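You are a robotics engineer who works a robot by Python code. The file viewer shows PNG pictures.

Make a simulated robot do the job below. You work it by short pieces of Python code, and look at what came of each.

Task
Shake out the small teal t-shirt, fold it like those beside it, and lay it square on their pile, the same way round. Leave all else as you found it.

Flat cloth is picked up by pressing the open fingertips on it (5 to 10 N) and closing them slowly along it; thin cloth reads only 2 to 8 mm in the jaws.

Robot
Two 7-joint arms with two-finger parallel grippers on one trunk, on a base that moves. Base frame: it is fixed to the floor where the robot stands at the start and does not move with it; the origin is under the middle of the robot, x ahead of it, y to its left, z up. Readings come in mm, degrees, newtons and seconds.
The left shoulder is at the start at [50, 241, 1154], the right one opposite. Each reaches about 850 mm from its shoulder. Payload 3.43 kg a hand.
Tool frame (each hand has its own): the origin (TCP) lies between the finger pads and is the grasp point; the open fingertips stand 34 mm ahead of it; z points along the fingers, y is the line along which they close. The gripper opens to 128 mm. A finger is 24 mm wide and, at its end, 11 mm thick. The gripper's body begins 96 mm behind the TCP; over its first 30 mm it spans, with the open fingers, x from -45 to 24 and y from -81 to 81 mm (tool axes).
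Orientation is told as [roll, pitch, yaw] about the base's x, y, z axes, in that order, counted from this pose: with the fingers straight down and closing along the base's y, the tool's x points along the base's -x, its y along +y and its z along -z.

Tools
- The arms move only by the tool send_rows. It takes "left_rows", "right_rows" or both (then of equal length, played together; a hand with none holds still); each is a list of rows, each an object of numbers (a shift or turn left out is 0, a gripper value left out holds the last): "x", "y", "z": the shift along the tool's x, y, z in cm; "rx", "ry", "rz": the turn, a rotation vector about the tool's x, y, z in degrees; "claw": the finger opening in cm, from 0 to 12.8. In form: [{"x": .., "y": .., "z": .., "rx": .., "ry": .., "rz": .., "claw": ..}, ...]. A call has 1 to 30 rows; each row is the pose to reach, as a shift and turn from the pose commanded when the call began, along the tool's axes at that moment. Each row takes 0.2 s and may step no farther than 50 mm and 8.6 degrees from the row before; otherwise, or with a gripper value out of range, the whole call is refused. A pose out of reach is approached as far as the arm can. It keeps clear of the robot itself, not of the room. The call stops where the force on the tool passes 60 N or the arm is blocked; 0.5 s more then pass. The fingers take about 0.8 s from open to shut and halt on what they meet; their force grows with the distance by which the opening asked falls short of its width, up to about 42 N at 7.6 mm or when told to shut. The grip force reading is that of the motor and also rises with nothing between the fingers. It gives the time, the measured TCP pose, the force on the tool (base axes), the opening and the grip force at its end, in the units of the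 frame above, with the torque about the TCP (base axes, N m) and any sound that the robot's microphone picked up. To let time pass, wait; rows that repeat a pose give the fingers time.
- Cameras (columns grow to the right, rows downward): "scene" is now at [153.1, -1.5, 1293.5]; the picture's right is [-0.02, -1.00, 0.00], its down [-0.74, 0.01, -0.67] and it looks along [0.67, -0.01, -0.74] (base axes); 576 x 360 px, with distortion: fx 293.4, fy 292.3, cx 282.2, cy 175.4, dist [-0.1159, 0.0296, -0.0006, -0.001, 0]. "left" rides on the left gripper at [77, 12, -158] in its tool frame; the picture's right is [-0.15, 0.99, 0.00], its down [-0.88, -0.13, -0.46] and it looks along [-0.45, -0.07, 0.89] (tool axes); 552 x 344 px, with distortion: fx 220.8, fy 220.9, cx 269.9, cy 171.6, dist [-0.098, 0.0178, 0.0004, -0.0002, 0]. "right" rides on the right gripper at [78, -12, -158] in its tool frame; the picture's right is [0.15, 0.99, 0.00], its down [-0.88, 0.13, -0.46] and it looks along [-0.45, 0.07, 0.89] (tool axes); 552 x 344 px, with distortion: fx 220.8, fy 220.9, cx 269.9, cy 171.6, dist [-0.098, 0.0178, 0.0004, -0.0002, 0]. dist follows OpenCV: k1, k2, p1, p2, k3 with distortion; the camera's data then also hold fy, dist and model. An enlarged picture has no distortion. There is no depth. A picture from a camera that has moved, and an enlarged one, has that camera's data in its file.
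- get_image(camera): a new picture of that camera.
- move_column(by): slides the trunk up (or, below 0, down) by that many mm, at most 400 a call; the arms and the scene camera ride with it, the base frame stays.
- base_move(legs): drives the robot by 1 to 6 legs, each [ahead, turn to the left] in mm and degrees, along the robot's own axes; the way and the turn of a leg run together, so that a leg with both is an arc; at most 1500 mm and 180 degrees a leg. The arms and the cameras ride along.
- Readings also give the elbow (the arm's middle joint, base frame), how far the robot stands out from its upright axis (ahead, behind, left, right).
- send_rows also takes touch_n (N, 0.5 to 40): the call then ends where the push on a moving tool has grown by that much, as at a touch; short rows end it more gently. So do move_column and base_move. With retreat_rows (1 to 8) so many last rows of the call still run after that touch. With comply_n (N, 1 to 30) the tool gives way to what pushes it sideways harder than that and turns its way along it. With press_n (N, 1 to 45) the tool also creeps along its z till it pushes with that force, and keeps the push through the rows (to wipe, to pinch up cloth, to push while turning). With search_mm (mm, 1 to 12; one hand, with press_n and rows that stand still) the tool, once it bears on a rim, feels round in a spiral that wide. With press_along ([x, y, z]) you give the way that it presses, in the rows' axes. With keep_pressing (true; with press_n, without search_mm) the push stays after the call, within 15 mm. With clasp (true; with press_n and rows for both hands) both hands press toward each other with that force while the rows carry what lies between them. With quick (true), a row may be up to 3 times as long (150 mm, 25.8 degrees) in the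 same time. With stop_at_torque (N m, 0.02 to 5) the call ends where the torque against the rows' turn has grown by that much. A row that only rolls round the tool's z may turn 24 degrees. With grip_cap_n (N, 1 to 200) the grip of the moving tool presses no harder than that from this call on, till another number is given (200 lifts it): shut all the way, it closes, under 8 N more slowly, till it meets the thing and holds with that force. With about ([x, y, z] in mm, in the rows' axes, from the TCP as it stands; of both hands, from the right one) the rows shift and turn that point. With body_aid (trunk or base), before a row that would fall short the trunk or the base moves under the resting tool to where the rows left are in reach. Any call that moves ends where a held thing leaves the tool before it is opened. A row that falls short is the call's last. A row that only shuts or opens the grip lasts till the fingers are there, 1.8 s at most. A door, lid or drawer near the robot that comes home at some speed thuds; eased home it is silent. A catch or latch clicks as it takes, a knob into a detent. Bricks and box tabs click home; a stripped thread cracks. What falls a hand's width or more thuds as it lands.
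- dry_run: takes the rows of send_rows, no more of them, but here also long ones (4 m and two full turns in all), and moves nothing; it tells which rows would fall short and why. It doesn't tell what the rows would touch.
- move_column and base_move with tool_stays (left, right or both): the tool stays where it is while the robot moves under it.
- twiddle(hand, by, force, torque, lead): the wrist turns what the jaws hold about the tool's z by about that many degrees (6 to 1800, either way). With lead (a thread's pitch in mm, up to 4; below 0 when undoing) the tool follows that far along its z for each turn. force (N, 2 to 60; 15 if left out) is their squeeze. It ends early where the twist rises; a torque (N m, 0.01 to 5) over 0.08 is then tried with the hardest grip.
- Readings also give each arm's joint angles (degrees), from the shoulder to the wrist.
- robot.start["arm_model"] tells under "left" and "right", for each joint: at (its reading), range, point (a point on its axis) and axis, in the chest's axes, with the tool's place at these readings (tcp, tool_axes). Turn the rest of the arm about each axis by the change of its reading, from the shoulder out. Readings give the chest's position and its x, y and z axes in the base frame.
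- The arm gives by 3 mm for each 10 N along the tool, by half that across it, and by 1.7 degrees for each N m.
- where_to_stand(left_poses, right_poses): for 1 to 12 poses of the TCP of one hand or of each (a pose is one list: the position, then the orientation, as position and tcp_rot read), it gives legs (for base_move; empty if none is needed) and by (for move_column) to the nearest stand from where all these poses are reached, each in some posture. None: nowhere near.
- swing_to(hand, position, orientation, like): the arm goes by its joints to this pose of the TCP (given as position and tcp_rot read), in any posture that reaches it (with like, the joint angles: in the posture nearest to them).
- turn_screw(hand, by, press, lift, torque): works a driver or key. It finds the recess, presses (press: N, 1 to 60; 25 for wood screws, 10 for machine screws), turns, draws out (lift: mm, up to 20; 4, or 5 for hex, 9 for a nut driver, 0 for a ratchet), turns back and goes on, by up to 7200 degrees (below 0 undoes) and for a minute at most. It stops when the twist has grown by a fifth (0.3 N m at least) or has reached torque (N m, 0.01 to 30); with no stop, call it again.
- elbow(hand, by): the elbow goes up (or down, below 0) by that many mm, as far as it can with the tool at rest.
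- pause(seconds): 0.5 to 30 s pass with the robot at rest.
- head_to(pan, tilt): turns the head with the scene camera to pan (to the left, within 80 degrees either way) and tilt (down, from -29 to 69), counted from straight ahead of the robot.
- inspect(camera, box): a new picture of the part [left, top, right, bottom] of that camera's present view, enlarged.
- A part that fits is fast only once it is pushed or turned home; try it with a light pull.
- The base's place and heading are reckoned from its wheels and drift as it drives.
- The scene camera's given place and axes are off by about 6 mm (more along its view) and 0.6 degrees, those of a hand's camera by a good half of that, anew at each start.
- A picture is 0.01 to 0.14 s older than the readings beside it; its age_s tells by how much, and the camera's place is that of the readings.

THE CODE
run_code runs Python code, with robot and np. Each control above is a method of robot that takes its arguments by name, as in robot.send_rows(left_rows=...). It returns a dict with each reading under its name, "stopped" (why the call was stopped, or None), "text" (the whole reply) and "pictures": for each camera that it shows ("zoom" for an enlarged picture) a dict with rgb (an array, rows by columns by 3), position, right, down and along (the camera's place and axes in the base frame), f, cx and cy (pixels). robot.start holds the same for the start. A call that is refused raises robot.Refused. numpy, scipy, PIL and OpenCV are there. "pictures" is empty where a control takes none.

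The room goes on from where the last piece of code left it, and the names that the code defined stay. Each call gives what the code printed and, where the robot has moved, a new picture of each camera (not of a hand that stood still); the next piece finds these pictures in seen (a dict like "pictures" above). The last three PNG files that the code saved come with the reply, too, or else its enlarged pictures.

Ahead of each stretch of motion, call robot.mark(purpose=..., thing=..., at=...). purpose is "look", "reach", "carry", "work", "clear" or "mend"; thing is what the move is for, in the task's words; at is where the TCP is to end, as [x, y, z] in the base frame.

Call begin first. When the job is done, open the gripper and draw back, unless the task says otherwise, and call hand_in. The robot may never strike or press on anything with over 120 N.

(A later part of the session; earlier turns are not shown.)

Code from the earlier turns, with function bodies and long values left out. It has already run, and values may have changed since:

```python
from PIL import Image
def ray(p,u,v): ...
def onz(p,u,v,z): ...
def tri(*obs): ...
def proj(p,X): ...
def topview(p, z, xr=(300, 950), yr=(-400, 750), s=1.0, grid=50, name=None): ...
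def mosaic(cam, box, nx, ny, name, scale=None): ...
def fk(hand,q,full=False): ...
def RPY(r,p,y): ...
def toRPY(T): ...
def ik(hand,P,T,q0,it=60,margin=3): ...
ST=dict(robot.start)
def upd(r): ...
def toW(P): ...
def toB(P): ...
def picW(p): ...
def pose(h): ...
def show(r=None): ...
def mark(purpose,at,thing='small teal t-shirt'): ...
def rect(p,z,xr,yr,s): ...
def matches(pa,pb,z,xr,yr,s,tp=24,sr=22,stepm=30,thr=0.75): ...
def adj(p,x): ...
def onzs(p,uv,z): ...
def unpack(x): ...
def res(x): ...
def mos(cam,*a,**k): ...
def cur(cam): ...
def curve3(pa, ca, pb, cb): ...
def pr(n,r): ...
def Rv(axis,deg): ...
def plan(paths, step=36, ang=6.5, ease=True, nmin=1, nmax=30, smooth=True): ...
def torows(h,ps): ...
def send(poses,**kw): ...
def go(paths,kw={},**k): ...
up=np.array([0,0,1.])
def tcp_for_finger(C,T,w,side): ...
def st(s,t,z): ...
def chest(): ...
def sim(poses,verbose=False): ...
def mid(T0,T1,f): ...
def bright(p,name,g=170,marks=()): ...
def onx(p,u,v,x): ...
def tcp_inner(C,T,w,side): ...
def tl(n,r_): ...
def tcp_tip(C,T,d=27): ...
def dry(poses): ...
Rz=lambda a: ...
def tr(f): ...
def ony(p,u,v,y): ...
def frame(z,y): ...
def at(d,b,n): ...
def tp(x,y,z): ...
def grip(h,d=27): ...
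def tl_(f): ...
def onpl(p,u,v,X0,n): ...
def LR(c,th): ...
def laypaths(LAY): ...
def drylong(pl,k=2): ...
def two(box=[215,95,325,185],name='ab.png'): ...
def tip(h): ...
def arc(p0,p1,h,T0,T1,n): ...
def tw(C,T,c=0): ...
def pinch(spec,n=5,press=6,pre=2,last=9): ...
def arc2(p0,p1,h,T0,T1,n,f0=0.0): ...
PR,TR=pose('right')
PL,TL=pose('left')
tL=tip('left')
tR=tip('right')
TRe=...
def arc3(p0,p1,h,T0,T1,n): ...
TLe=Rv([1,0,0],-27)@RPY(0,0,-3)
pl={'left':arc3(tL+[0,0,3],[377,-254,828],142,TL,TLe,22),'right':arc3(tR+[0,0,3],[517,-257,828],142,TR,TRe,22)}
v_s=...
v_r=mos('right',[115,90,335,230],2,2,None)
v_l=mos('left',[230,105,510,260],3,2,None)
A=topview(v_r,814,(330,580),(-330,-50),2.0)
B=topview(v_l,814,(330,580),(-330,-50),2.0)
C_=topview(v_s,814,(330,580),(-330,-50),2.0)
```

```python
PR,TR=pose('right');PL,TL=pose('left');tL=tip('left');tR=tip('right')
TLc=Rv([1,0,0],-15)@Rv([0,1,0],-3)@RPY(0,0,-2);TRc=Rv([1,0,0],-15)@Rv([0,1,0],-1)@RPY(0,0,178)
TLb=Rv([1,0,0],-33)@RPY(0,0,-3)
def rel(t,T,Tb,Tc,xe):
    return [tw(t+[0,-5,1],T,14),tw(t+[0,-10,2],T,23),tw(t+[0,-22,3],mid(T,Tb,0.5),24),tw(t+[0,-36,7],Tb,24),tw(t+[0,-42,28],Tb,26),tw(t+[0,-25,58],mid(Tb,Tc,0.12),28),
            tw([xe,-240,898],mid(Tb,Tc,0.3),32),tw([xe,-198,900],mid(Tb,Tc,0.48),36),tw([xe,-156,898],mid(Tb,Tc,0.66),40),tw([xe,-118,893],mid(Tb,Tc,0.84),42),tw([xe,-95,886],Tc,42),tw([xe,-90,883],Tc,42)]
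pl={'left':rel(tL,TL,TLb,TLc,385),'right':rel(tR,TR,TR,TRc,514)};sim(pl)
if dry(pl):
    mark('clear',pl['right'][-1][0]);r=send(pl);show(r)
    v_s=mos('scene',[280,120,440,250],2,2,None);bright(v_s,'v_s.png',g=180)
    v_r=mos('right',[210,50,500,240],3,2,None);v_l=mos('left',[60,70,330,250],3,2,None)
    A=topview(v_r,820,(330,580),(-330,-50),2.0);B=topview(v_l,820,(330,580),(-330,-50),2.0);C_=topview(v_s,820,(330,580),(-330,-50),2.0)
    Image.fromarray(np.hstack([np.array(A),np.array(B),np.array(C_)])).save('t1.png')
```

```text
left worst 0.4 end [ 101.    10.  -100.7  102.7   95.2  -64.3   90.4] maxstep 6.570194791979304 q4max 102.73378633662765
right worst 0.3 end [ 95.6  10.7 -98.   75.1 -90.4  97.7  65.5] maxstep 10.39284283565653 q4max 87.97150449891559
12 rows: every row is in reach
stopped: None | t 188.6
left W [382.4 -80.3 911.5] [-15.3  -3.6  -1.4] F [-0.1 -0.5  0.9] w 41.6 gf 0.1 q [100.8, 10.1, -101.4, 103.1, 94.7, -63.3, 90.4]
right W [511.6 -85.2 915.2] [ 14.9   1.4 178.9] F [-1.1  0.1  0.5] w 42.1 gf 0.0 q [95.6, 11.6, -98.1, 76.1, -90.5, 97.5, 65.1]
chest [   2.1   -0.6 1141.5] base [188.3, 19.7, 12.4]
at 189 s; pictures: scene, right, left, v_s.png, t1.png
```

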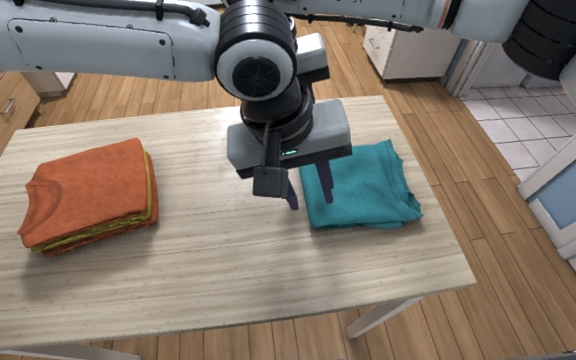

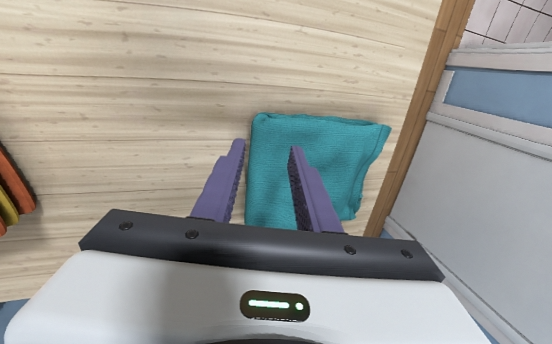

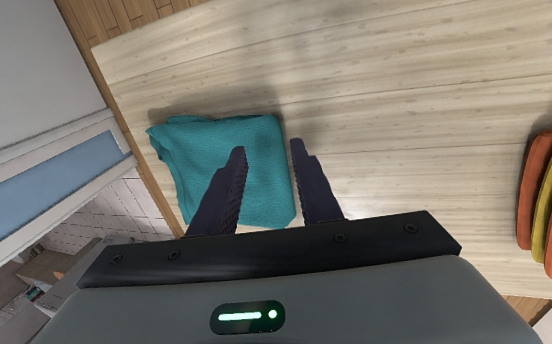

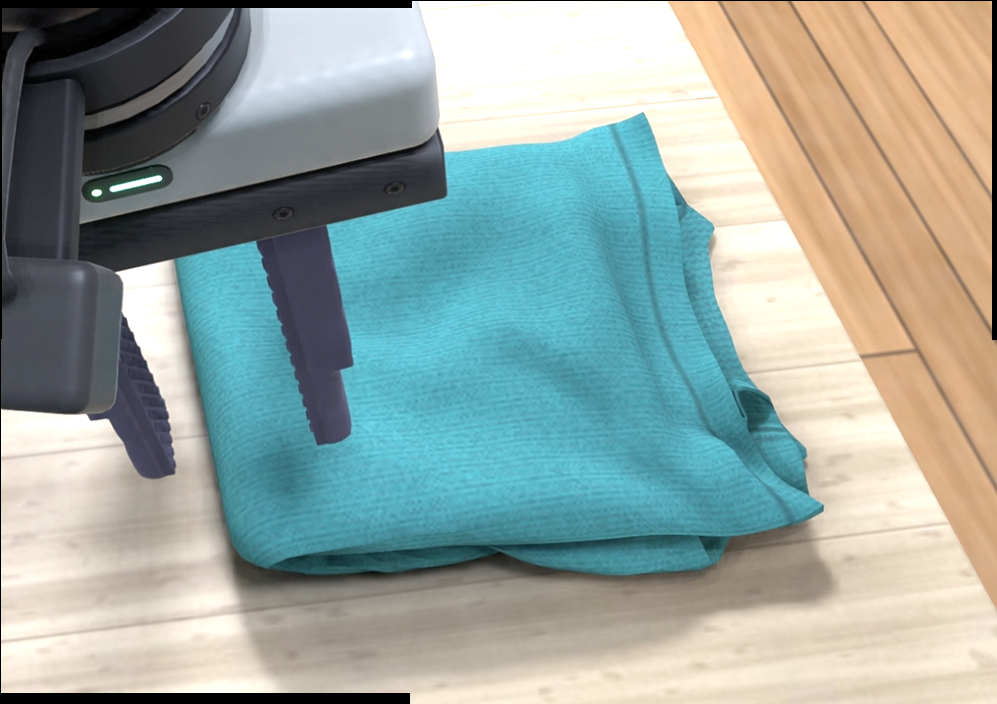

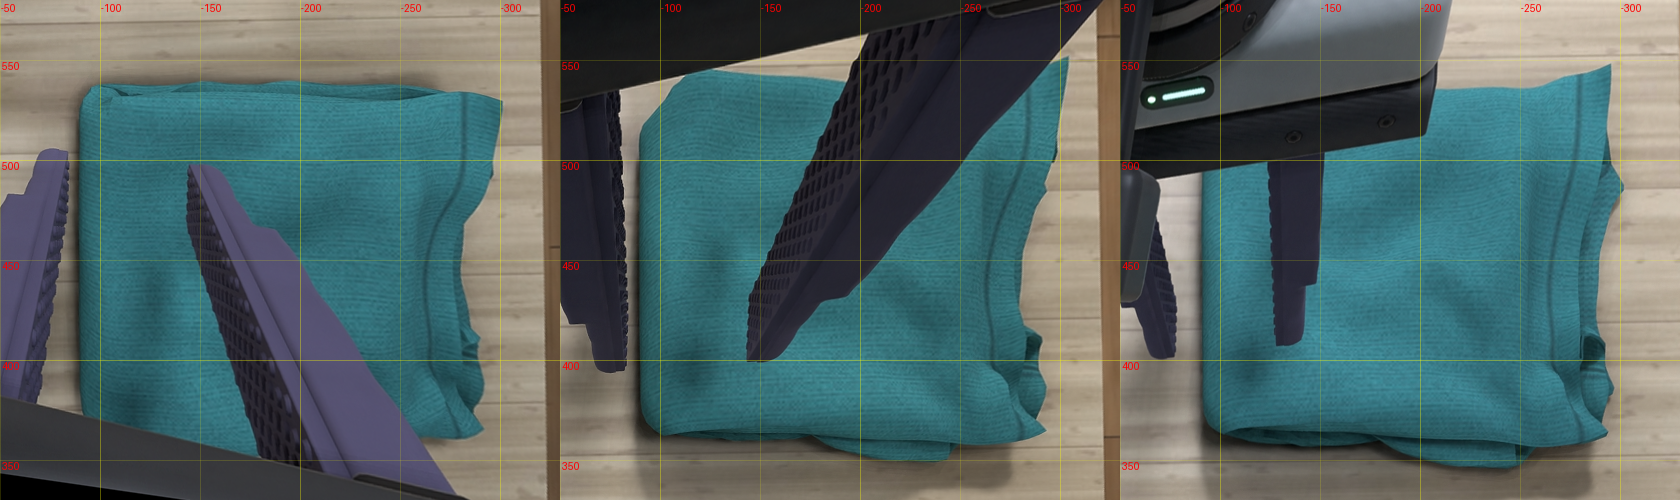

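```python
Lt=np.array([384,-103,814.]);Rt=np.array([511,-103,814.])
pl=plan({'left':[tw(Lt+[0,6,28],TLc,40),tw(Lt,TLc,40)],'right':[tw(Rt+[0,6,28],TRc,40),tw(Rt,TRc,40)]},step=20)
if dry(pl):
    mark('reach',Rt+34*up);r=send(pl);show(r);two([195,70,345,200]);print(tip('left'),tip('right'))
```

```text
5 rows: every row is in reach
stopped: None | t 190.2
left W [383.2 -95.1 849. ] [-14.8  -3.5  -1. ] F [0.1 0.1 1.5] w 39.8 gf 0.0 q [94.3, 5.9, -106.0, 98.9, 87.7, -59.3, 92.4]
right W [510.6 -92.5 849.2] [ 15.1   1.2 177.8] F [-0.5 -0.8  1.1] w 40.0 gf 0.1 q [89.4, 11.8, -101.6, 75.2, -94.8, 91.8, 66.2]
chest [   2.1   -0.6 1141.5] base [188.3, 19.7, 12.4]
[ 385.1 -103.8  816.2] [ 510.9 -101.4  816.4]
at 190 s; pictures: scene, right, left, ab.png
```

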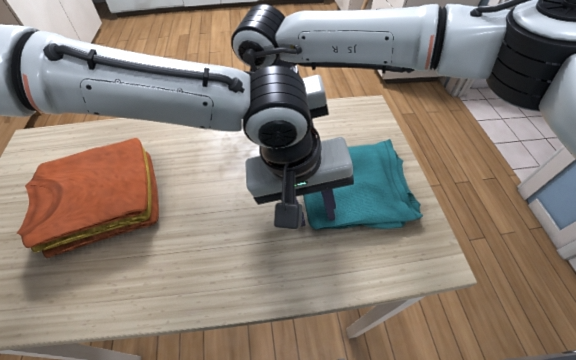

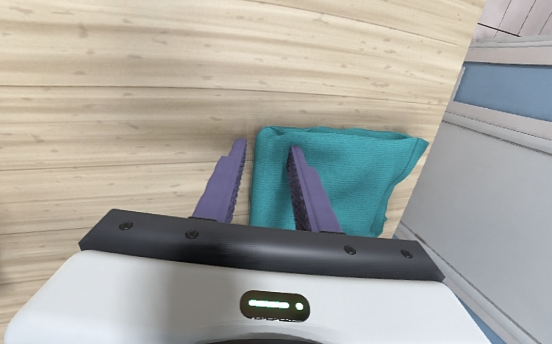

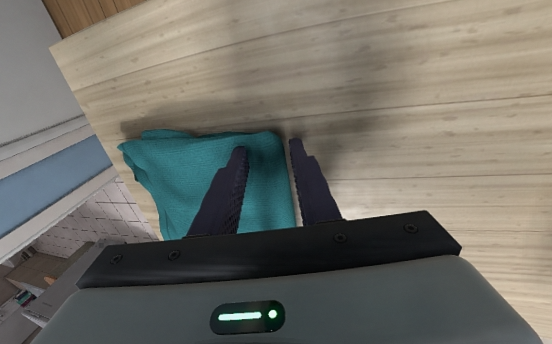

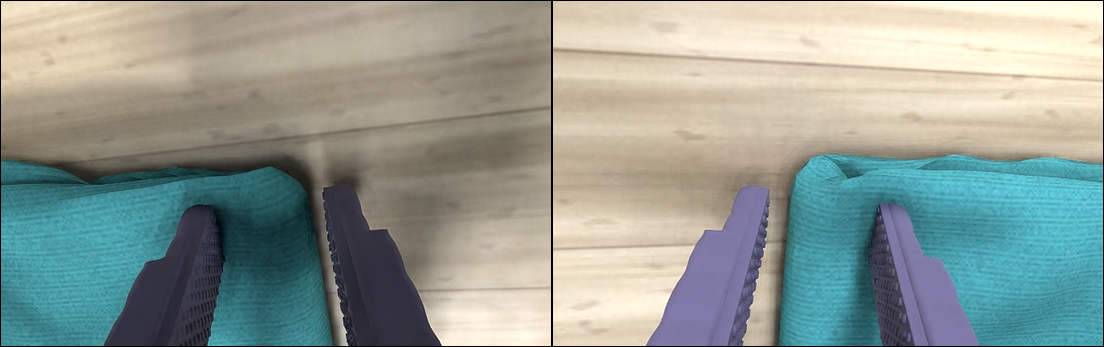

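```python
mark('reach',[510,-110,842])
r=pinch({'left':[0,-16,-1],'right':[0,-17,-1]},n=5,press=6,pre=4,last=16)
two([175,60,365,210]);print(tip('left'),tip('right'))
```

```text
stopped: None | t 192.8
left W [ 383.7 -112.8  841.7] [-14.7  -3.8  -0.8] F [0.3 1.8 6.8] w 7.2 gf 35.7 q [92.9, 2.5, -106.0, 95.4, 86.7, -59.4, 92.9]
right W [ 510.5 -110.6  840.6] [ 15.    1.4 177.8] F [-0.7  2.3  6.6] w 8.6 gf 16.3 q [88.9, 14.9, -102.2, 77.4, -95.8, 90.6, 65.7]
chest [   0.2    1.2 1141.5] base [188.3, 19.7, 12.4]
[ 385.7 -121.5  808.9] [ 510.9 -119.4  807.8]
at 193 s; pictures: scene, right, left, ab.png
```

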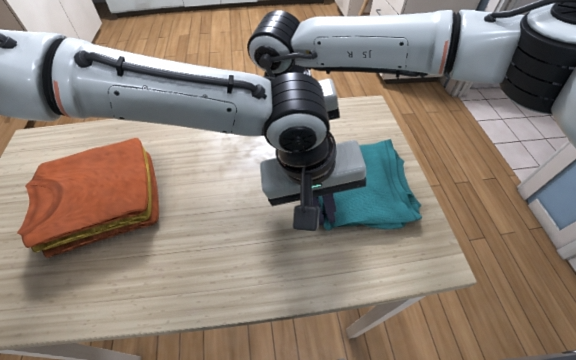

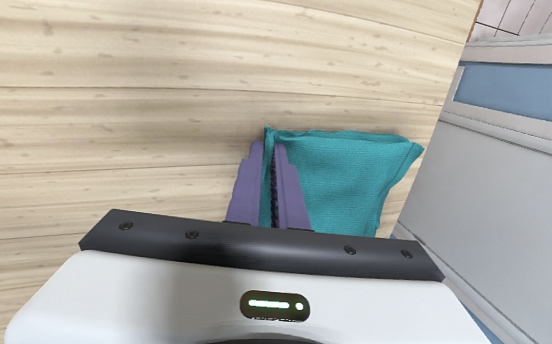

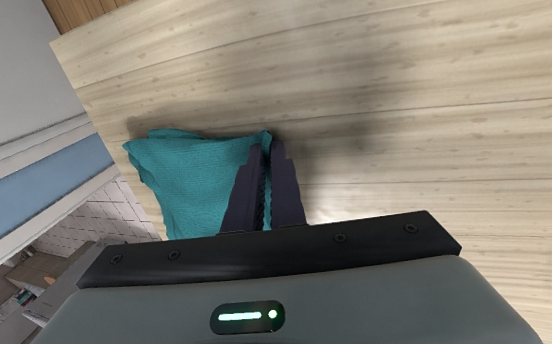

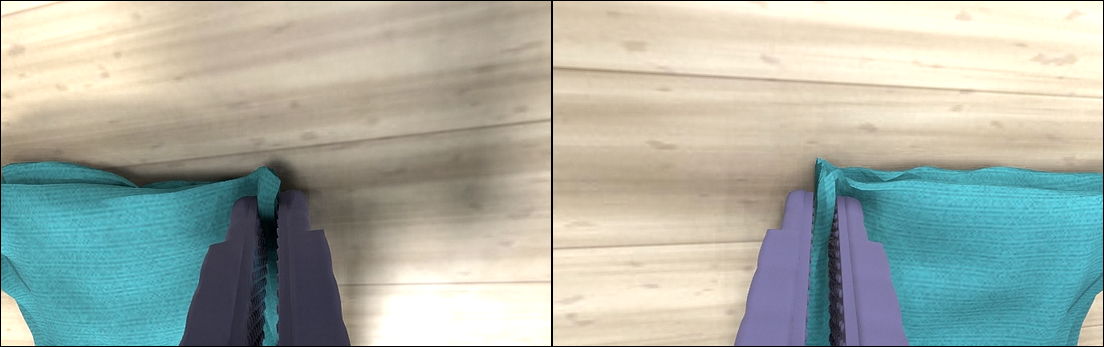

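```python
ea=np.array([-0.276,0.961,0]);eb=np.array([0.961,0.276,0]);Fp=np.array([496.5,195.5,0])
def hands(c,yaw,aL,aR,half=62.7):
    Ry=Rz(yaw);b=Ry@[1,0,0]
    Tl=Ry@Rv([1,0,0],aL)@Rv([0,1,0],-3)@RPY(0,0,0);Tr=Ry@Rv([1,0,0],aR)@Rv([0,1,0],-1)@RPY(0,0,180)
    return tw(np.array(c)-half*b,Tl),tw(np.array(c)+half*b,Tr)
LAND=[(228,1060,12,22),(215,1036,12,22),(170,1003,14,22),(112,950,16,23),(62,900,18,24),(32,870,20,25)]
for fwd,th in((0,30),(0,38),(40,30),(40,36),(50,42)):
    O=np.array([fwd*np.cos(np.radians(th/2)),fwd*np.sin(np.radians(th/2)),1141.]);Rc=Rz(th)
    out=[]
    for hi,h in enumerate(('left','right')):
        q=np.array(ST[h+'_joint angles']);row=[]
        for a,z,aL,aR in LAND:
            P,T,_=hands(Fp+a*ea+z*up,16,aL,aR)[hi]
            q,e=ik(h,Rc.T@(P-O),Rc.T@T,q,it=150,margin=2);row.append((int(q[1]),int(q[3]),int(q[5]),int(e)))
        print(fwd,th,h,row)
```

```text
0 30 left [(22, 78, -101, 0), (21, 80, -99, 0), (14, 81, -97, 0), (5, 79, -93, 0), (-4, 73, -91, 0), (-12, 67, -91, 0)]
0 30 right [(-14, 19, 85, 36), (-14, 19, 84, 23), (-7, 27, 83, 0), (10, 54, 76, 0), (21, 66, 71, 0), (27, 71, 68, 0)]
0 38 left [(9, 66, -100, 0), (9, 69, -98, 0), (3, 70, -96, 0), (-6, 68, -93, 0), (-15, 62, -91, 0), (-21, 56, -103, 1)]
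0 38 right [(-13, 7, 89, 3), (-3, 27, 86, 0), (11, 50, 82, 0), (25, 68, 77, 0), (35, 78, 72, 0), (41, 82, 68, 0)]
40 30 left [(27, 89, -102, 0), (26, 91, -99, 0), (19, 92, -96, 0), (9, 90, -93, 0), (-1, 85, -90, 0), (-8, 79, -90, 0)]
40 30 right [(-21, 12, 86, 7), (-15, 22, 83, 0), (1, 49, 76, 0), (15, 68, 69, 0), (25, 78, 63, 0), (31, 83, 60, 0)]
40 36 left [(18, 82, -101, 0), (17, 84, -98, 0), (11, 85, -96, 0), (1, 83, -92, 0), (-9, 78, -90, 0), (-16, 72, -90, 0)]
40 36 right [(-5, 34, 87, 0), (0, 44, 85, 0), (12, 61, 82, 0), (25, 77, 76, 0), (35, 87, 71, 0), (41, 90, 67, 0)]
50 42 left [(11, 77, -100, 0), (10, 80, -98, 0), (4, 81, -95, 0), (-5, 79, -92, 0), (-16, 73, -90, 0), (-21, 67, -106, 0)]
50 42 right [(9, 54, 86, 0), (13, 60, 84, 0), (23, 74, 81, 0), (36, 88, 76, 0), (46, 97, 70, 0), (52, 100, 66, 0)]
at 193 s; pictures: none, as the robot has not moved
```

```python
tL=tip('left');tR=tip('right')
UP=[((448,-108,850),-1,-12,-12),((456,-72,935),-5,-5,-3),((480,-15,1025),-12,4,10),((512,45,1078),-19,12,22)]
w=[hands(*u) for u in UP]
pl=plan({'left':[x[0] for x in w],'right':[x[1] for x in w]},step=28);sim(pl)
if dry(pl):
    mark('carry',pl['right'][-1][0]);r=send(pl);show(r);print(tip('left'),tip('right'))
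```

```text
left worst 0.3 end [ 120.3   13.3  -92.7   84.6  109.3 -104.7   51.2] maxstep 5.15266401724169 q4max 96.63874846414183
right worst 0.4 end [105.   11.3 -78.4  61.1 -77.7  88.4  72.6] maxstep 2.8613237220417744 q4max 79.91283560288441
13 rows: every row is in reach
stopped: None | t 196.0
left W [ 451.    59.8 1108.9] [ 11.8  -2.6 -19.8] F [ 0.8 -0.2 -0.5] w 6.7 gf 34.2 q [122.5, 13.4, -96.2, 84.7, 111.7, -102.0, 49.8]
right W [ 568.5   12.5 1107. ] [-22.    0.7 160.9] F [-0.2 -0.7 -0.1] w 7.3 gf 10.6 q [104.3, 11.2, -77.9, 61.1, -78.2, 88.4, 72.3]
chest [   2.2    0.4 1141.5] base [188.3, 19.7, 12.4]
[ 454.8   65.8 1075.7] [ 573.    24.4 1075.5]
at 196 s; pictures: scene, right, left
```

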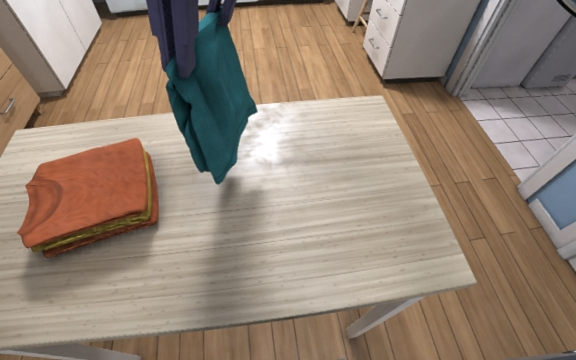

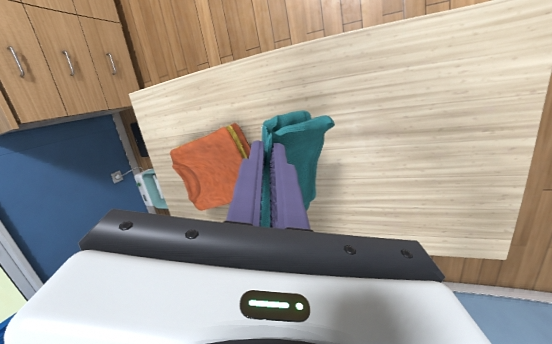

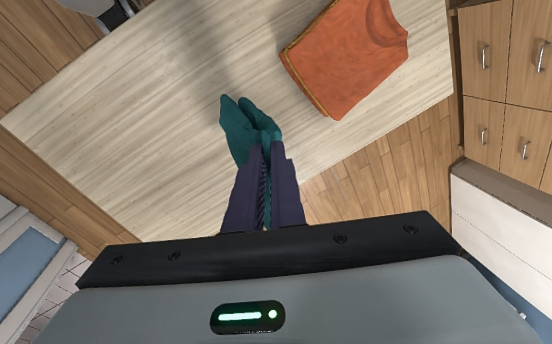

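```python
v_s=mos('scene',[150,0,270,195],2,3,None);bright(v_s,'v_s.png',g=130)
v_r=mos('right',[235,95,345,230],2,2,None);bright(v_r,'v_r.png',g=140)
v_l=mos('left',[205,80,305,190],1,2,None);bright(v_l,'v_l.png',g=130)
```

```text
at 197 s; pictures: v_s.png, v_r.png, v_l.png
```

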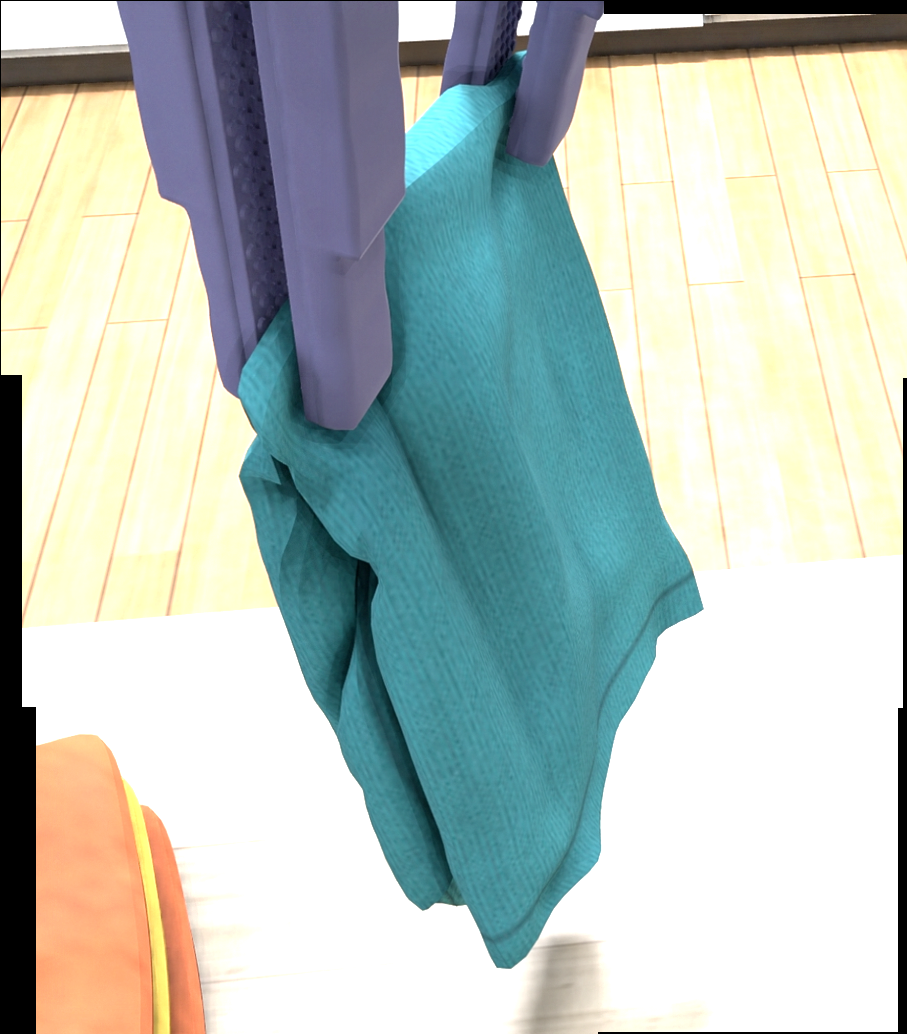

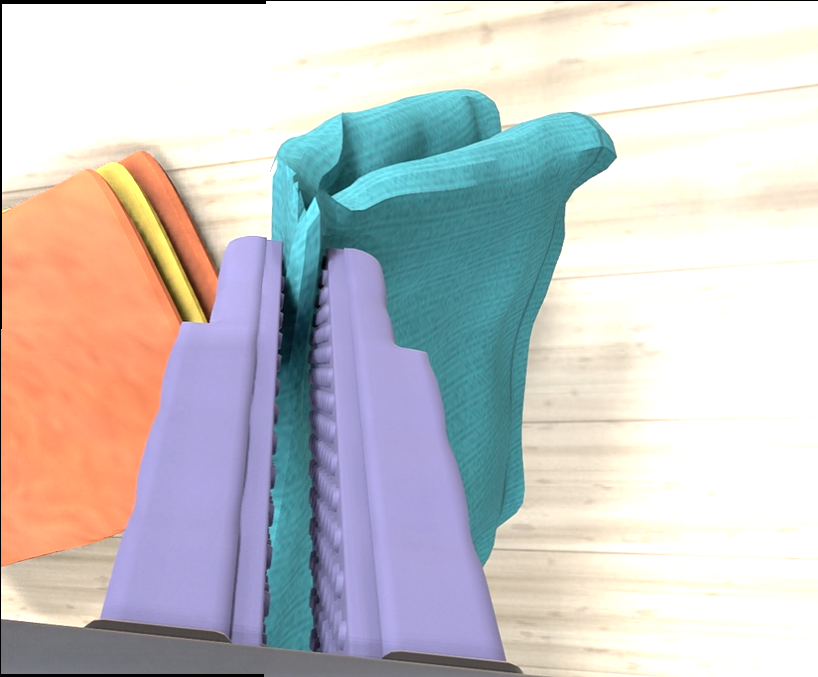

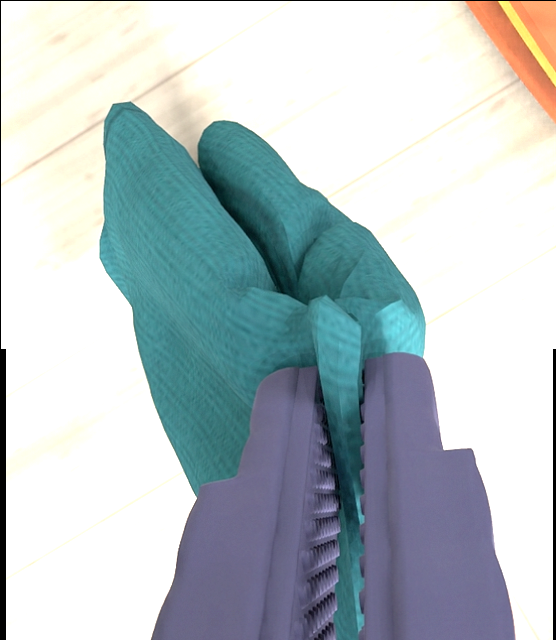

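```python
mark('carry',[495,356,1107])
r=upd(robot.base_move(legs=[[40,35]]));show(r);print(tip('left'),tip('right'))
v_s=mos('scene',[200,0,440,260],3,3,None);bright(v_s,'v_s.png',g=190)
v_l=mos('left',[130,50,400,230],3,2,None);bright(v_l,'v_l.png',g=190)
v_r=mos('right',[200,50,470,240],3,2,None);bright(v_r,'v_r.png',g=190)
```

```text
stopped: None | t 199.5
left W [ 369.3  322.5 1108.9] [12.1 -2.6 15.8] F [-0.7  0.2 -0.8] w 6.7 gf 34.3 q [122.4, 13.2, -96.2, 84.7, 111.6, -102.2, 50.0]
right W [ 491.8  352.7 1105.8] [ -22.     0.7 -163.4] F [-0.1  0.5  0.8] w 6.9 gf 10.7 q [104.2, 11.3, -78.0, 61.3, -78.2, 88.3, 72.4]
chest [  39.3   13.2 1143. ] base [221.5, 39.0, 47.8]
[ 368.8  329.8 1075.7] [ 488.5  365.  1074.3]
at 200 s; pictures: scene, right, left, v_s.png, v_l.png, v_r.png
```

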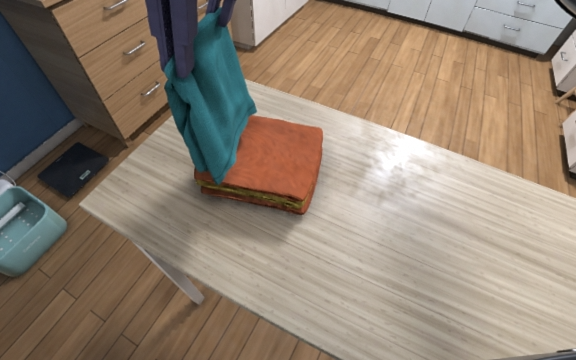

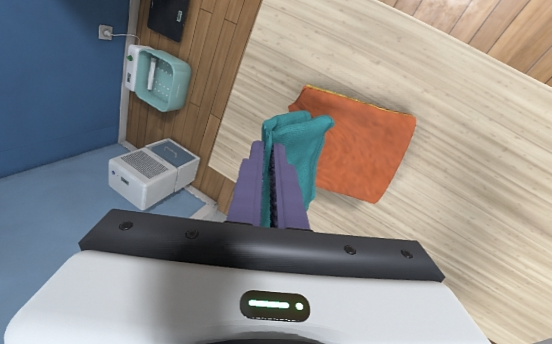

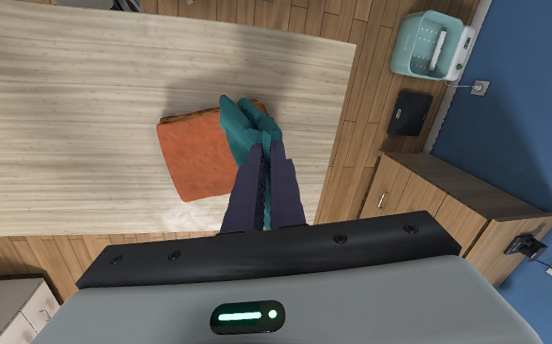

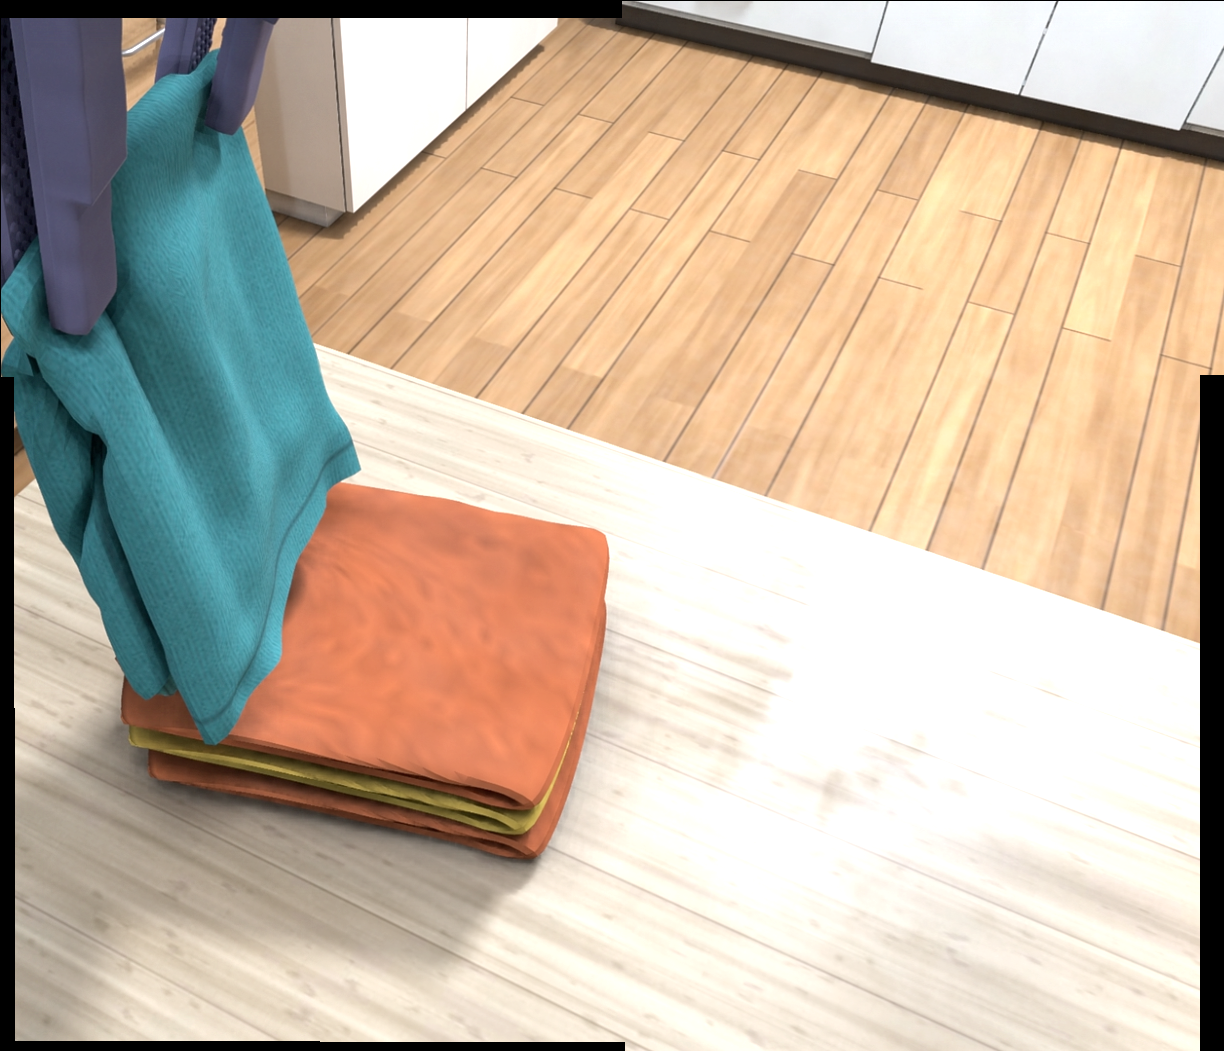

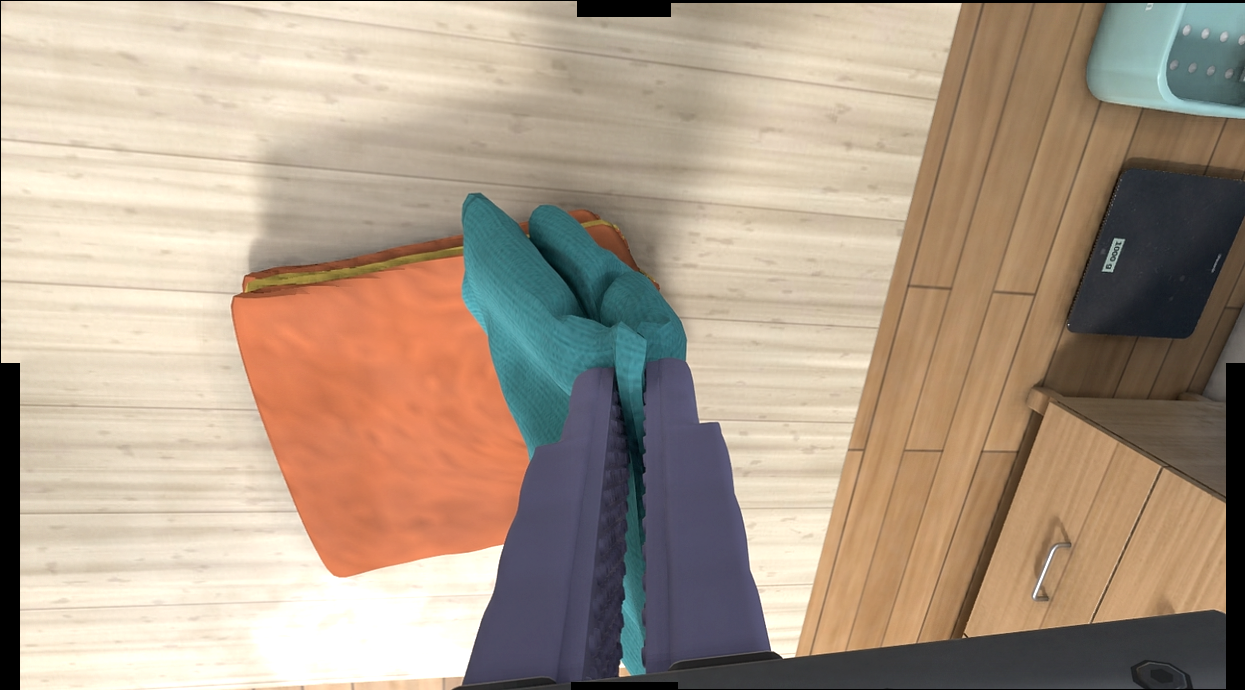

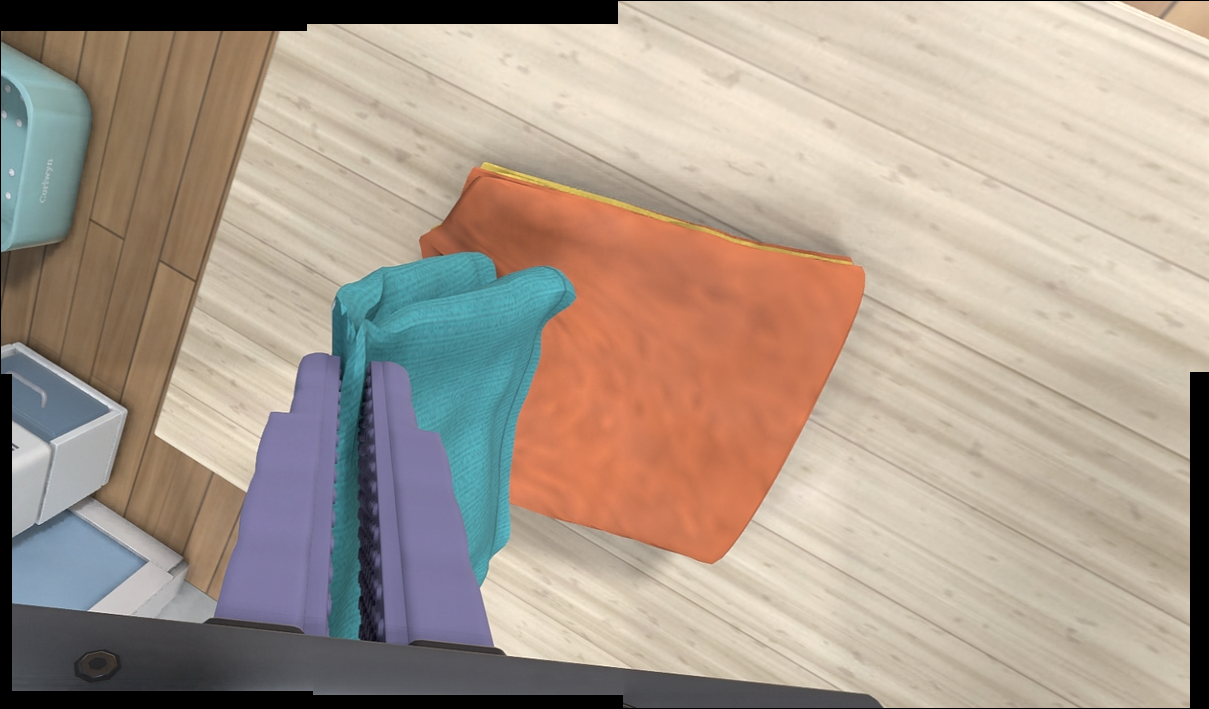

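```python
fn=tri((v_l,235,298),(v_r,713,562),(v_s,531,803));ff=tri((v_l,338,575),(v_r,863,268),(v_s,606,534));print('fold near',fn,'far',ff)
print('fold near lr',tri((v_l,235,298),(v_r,713,562)),tri((v_l,338,575),(v_r,863,268)))
sn=tri((v_l,612,226),(v_s,123,715));print('shoulder near',sn,'far',onz(v_r,477,170,856),'collar far',onz(v_r,420,238,846))
hn=tri((v_l,472,194),(v_s,212,743));hf=tri((v_r,575,295),(v_s,360,470));print('hem near',hn,'far',hf)
cn=tri((v_l,540,207),(v_s,148,698));print('sh near teal',cn)
for n,X in(('fn',fn[0]),('ff',ff[0]),('sn',sn[0]),('sf',onz(v_r,477,170,856)),('cf',onz(v_r,420,238,846)),('hn',hn[0]),('hf',hf[0]),('cn',cn[0]),('tipL',tip('left')),('tipR',tip('right'))): print(n,'a %.0f b %.0f z %.0f'%((X-Fp)@ea,(X-Fp)@eb,X[2]))
```

```text
fold near (array([410.6, 179. , 855.6]), [1.4, 0.7, 0.9]) far (array([575.8, 219. , 855.1]), [1.7, 0.9, 1.9])
fold near lr (array([411.1, 180.1, 858.4]), [0.5, 0.5]) (array([574.8, 220.4, 857.4]), [0.7, 0.7])
shoulder near (array([360.3, 361.3, 857.5]), [0.5, 0.5]) far [531.3 403.2 856. ] collar far [483.5 417.1 846. ]
hem near (array([344.5, 289.6, 905.8]), [0.1, 0.1]) far (array([510.3, 324.4, 903.2]), [0.6, 0.6])
sh near teal (array([344.9, 318. , 916.7]), [0.3, 0.3])
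fn a 8 b -87 z 856
ff a 1 b 83 z 855
sn a 197 b -85 z 858
sf a 190 b 91 z 856
cf a 217 b 49 z 846
hn a 132 b -120 z 906
hf a 120 b 49 z 903
cn a 160 b -112 z 917
tipL a 164 b -86 z 1076
tipR a 165 b 39 z 1074
at 200 s; pictures: none, as the robot has not moved
```

```python
def pp(a,b,z): return Fp+a*ea+b*eb+z*up
LD=[(215,-2,1066,16,25),(255,11,1032,20,29),(250,12,1008,20,29),(212,11,999,18,27),(165,9,972,16,25),(110,6,932,14,25),(62,3,893,13,25),(32,1,872,12,25)]
w=[hands(pp(a,b,z),16,aL,aR) for a,b,z,aL,aR in LD]
full=plan({'left':[x[0] for x in w],'right':[x[1] for x in w]},step=20);sim(full)
if dry(full):
    pl=plan({'left':[x[0] for x in w[:6]],'right':[x[1] for x in w[:6]]},step=17)
    mark('carry',w[-1][1][0]);r=send(pl);show(r)
    v_s=mos('scene',[150,40,340,230],3,3,None);bright(v_s,'v_s.png',g=190)
    a_,b_=mos('left',[200,70,420,240],2,2,None),mos('right',[130,70,350,240],2,2,None);bright(a_,'v_l.png',g=170);bright(b_,'v_r.png',g=170)
```

```text
left worst 0.5 end [ 102.6   -9.1 -105.5   78.3   98.3  -85.4   65.1] maxstep 2.5491638311238205 q4max 85.51519119968656
right worst 0.4 end [ 82.7  41.  -84.3  90.7 -87.1  67.4  67.5] maxstep 6.498503791332972 q4max 90.67077267800973
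21 rows: every row is in reach
stopped: None | t 205.1
left W [412.1 276.5 963.9] [13.9 -2.8 15. ] F [-0.2 -0.1  0.7] w 6.7 gf 34.0 q [108.4, 2.4, -103.2, 84.2, 100.1, -90.5, 58.4]
right W [535.4 304.7 961.7] [ -25.2    1.1 -164.6] F [-0.6 -0.2 -0.2] w 6.9 gf 10.6 q [89.2, 27.4, -82.6, 79.2, -85.1, 72.5, 71.0]
chest [  39.1   12.1 1142.9] base [221.5, 39.1, 47.8]
at 205 s; pictures: scene, right, left, v_s.png, v_l.png, v_r.png
```

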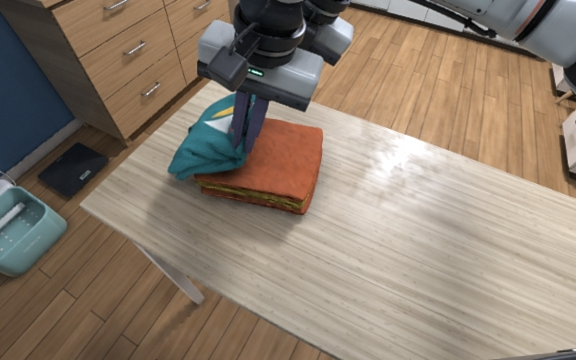

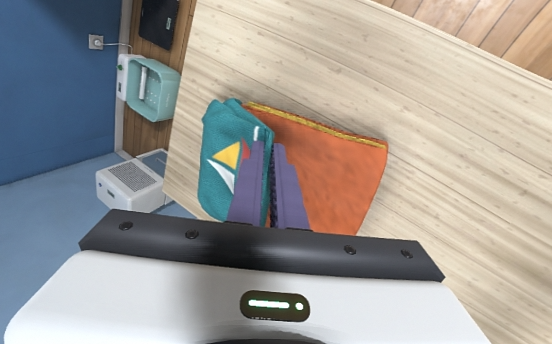

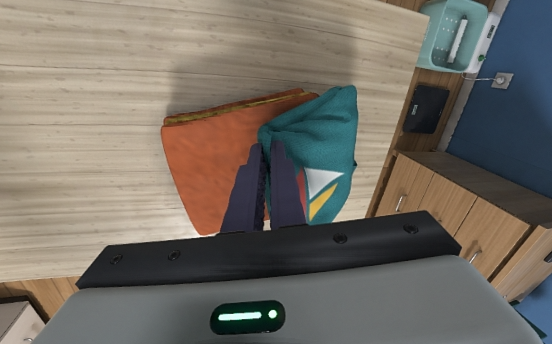

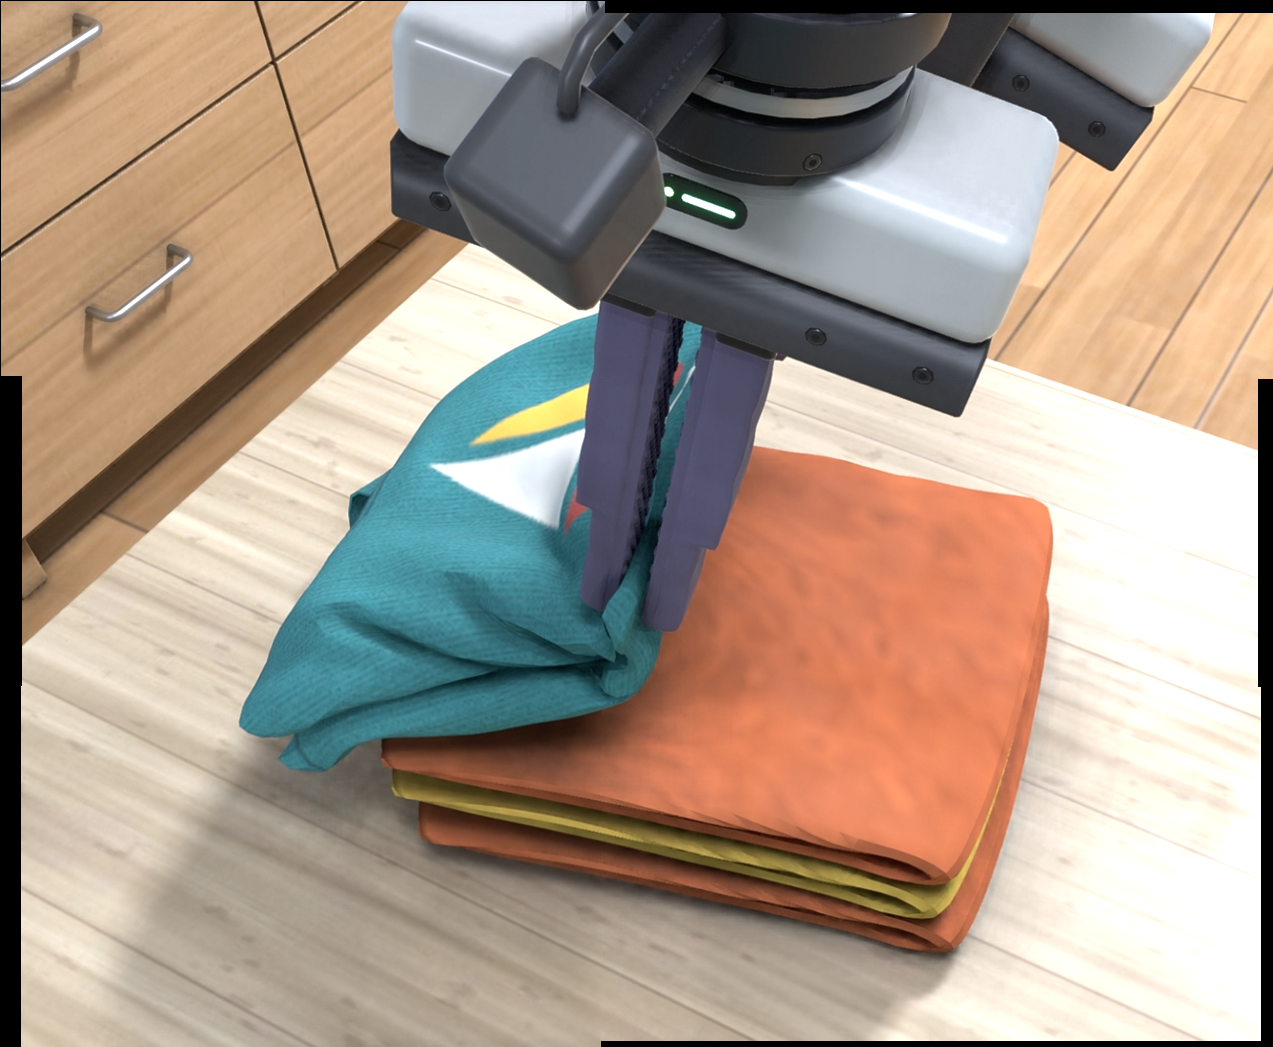

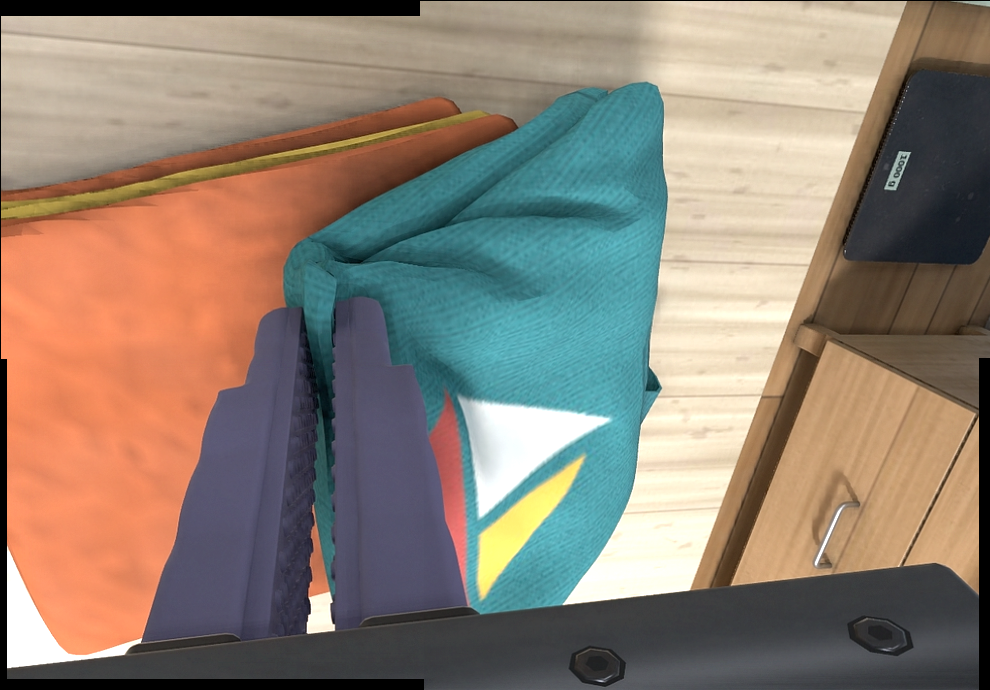

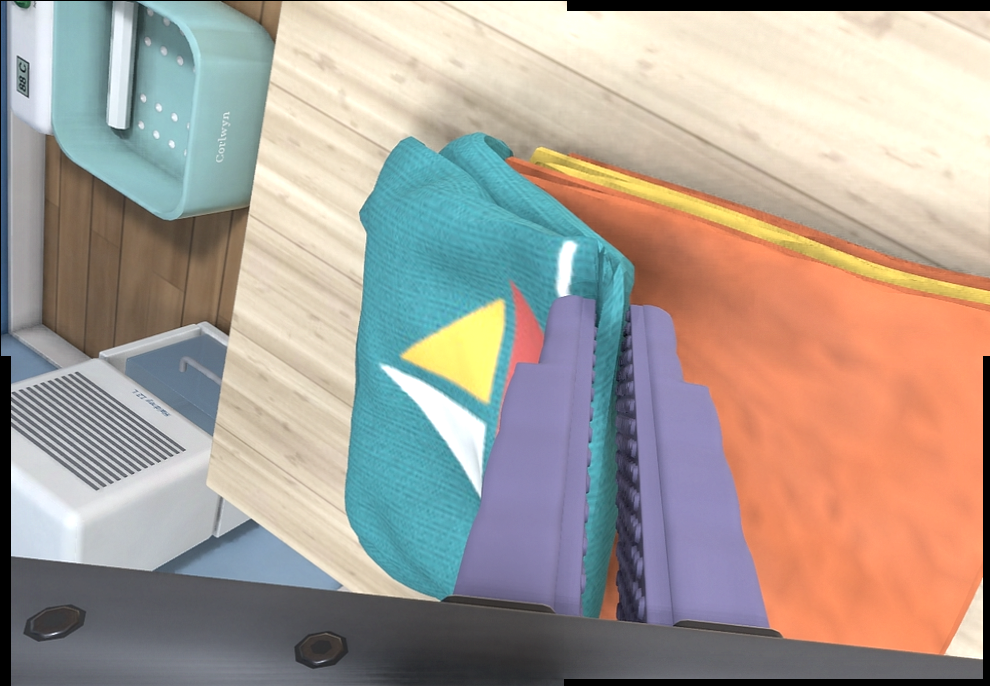

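```python
w=[hands(pp(a,b,z),16,aL,aR) for a,b,z,aL,aR in [(62,3,900,13,25),(32,1,875,12,25)]]
pl=plan({'left':[x[0] for x in w],'right':[x[1] for x in w]},step=14)
if dry(pl):
    mark('carry',w[-1][1][0]);r=send(pl);show(r)
    v_s=mos('scene',[160,70,350,230],3,3,None);bright(v_s,'v_s.png',g=190)
    v_l,v_r=mos('left',[220,70,500,250],3,2,None),mos('right',[70,60,350,250],3,2,None);bright(v_l,'v_l.png',g=170);bright(v_r,'v_r.png',g=170)
```

```text
8 rows: every row is in reach
stopped: None | t 207.7
left W [430.  204.8 912.6] [12.9 -3.1 15.8] F [-1.3  4.5  8.3] w 7.4 gf 36.2 q [103.1, -9.5, -105.3, 77.3, 98.6, -86.6, 64.6]
right W [555.2 231.9 909.4] [ -24.8    0.8 -164.1] F [-0.9  0.7  1.1] w 7.3 gf 11.2 q [83.2, 40.4, -83.5, 89.4, -86.4, 68.8, 66.7]
chest [  39.2   12.6 1142.2] base [221.5, 39.1, 47.8]
at 208 s; pictures: scene, right, left, v_s.png, v_l.png, v_r.png
```

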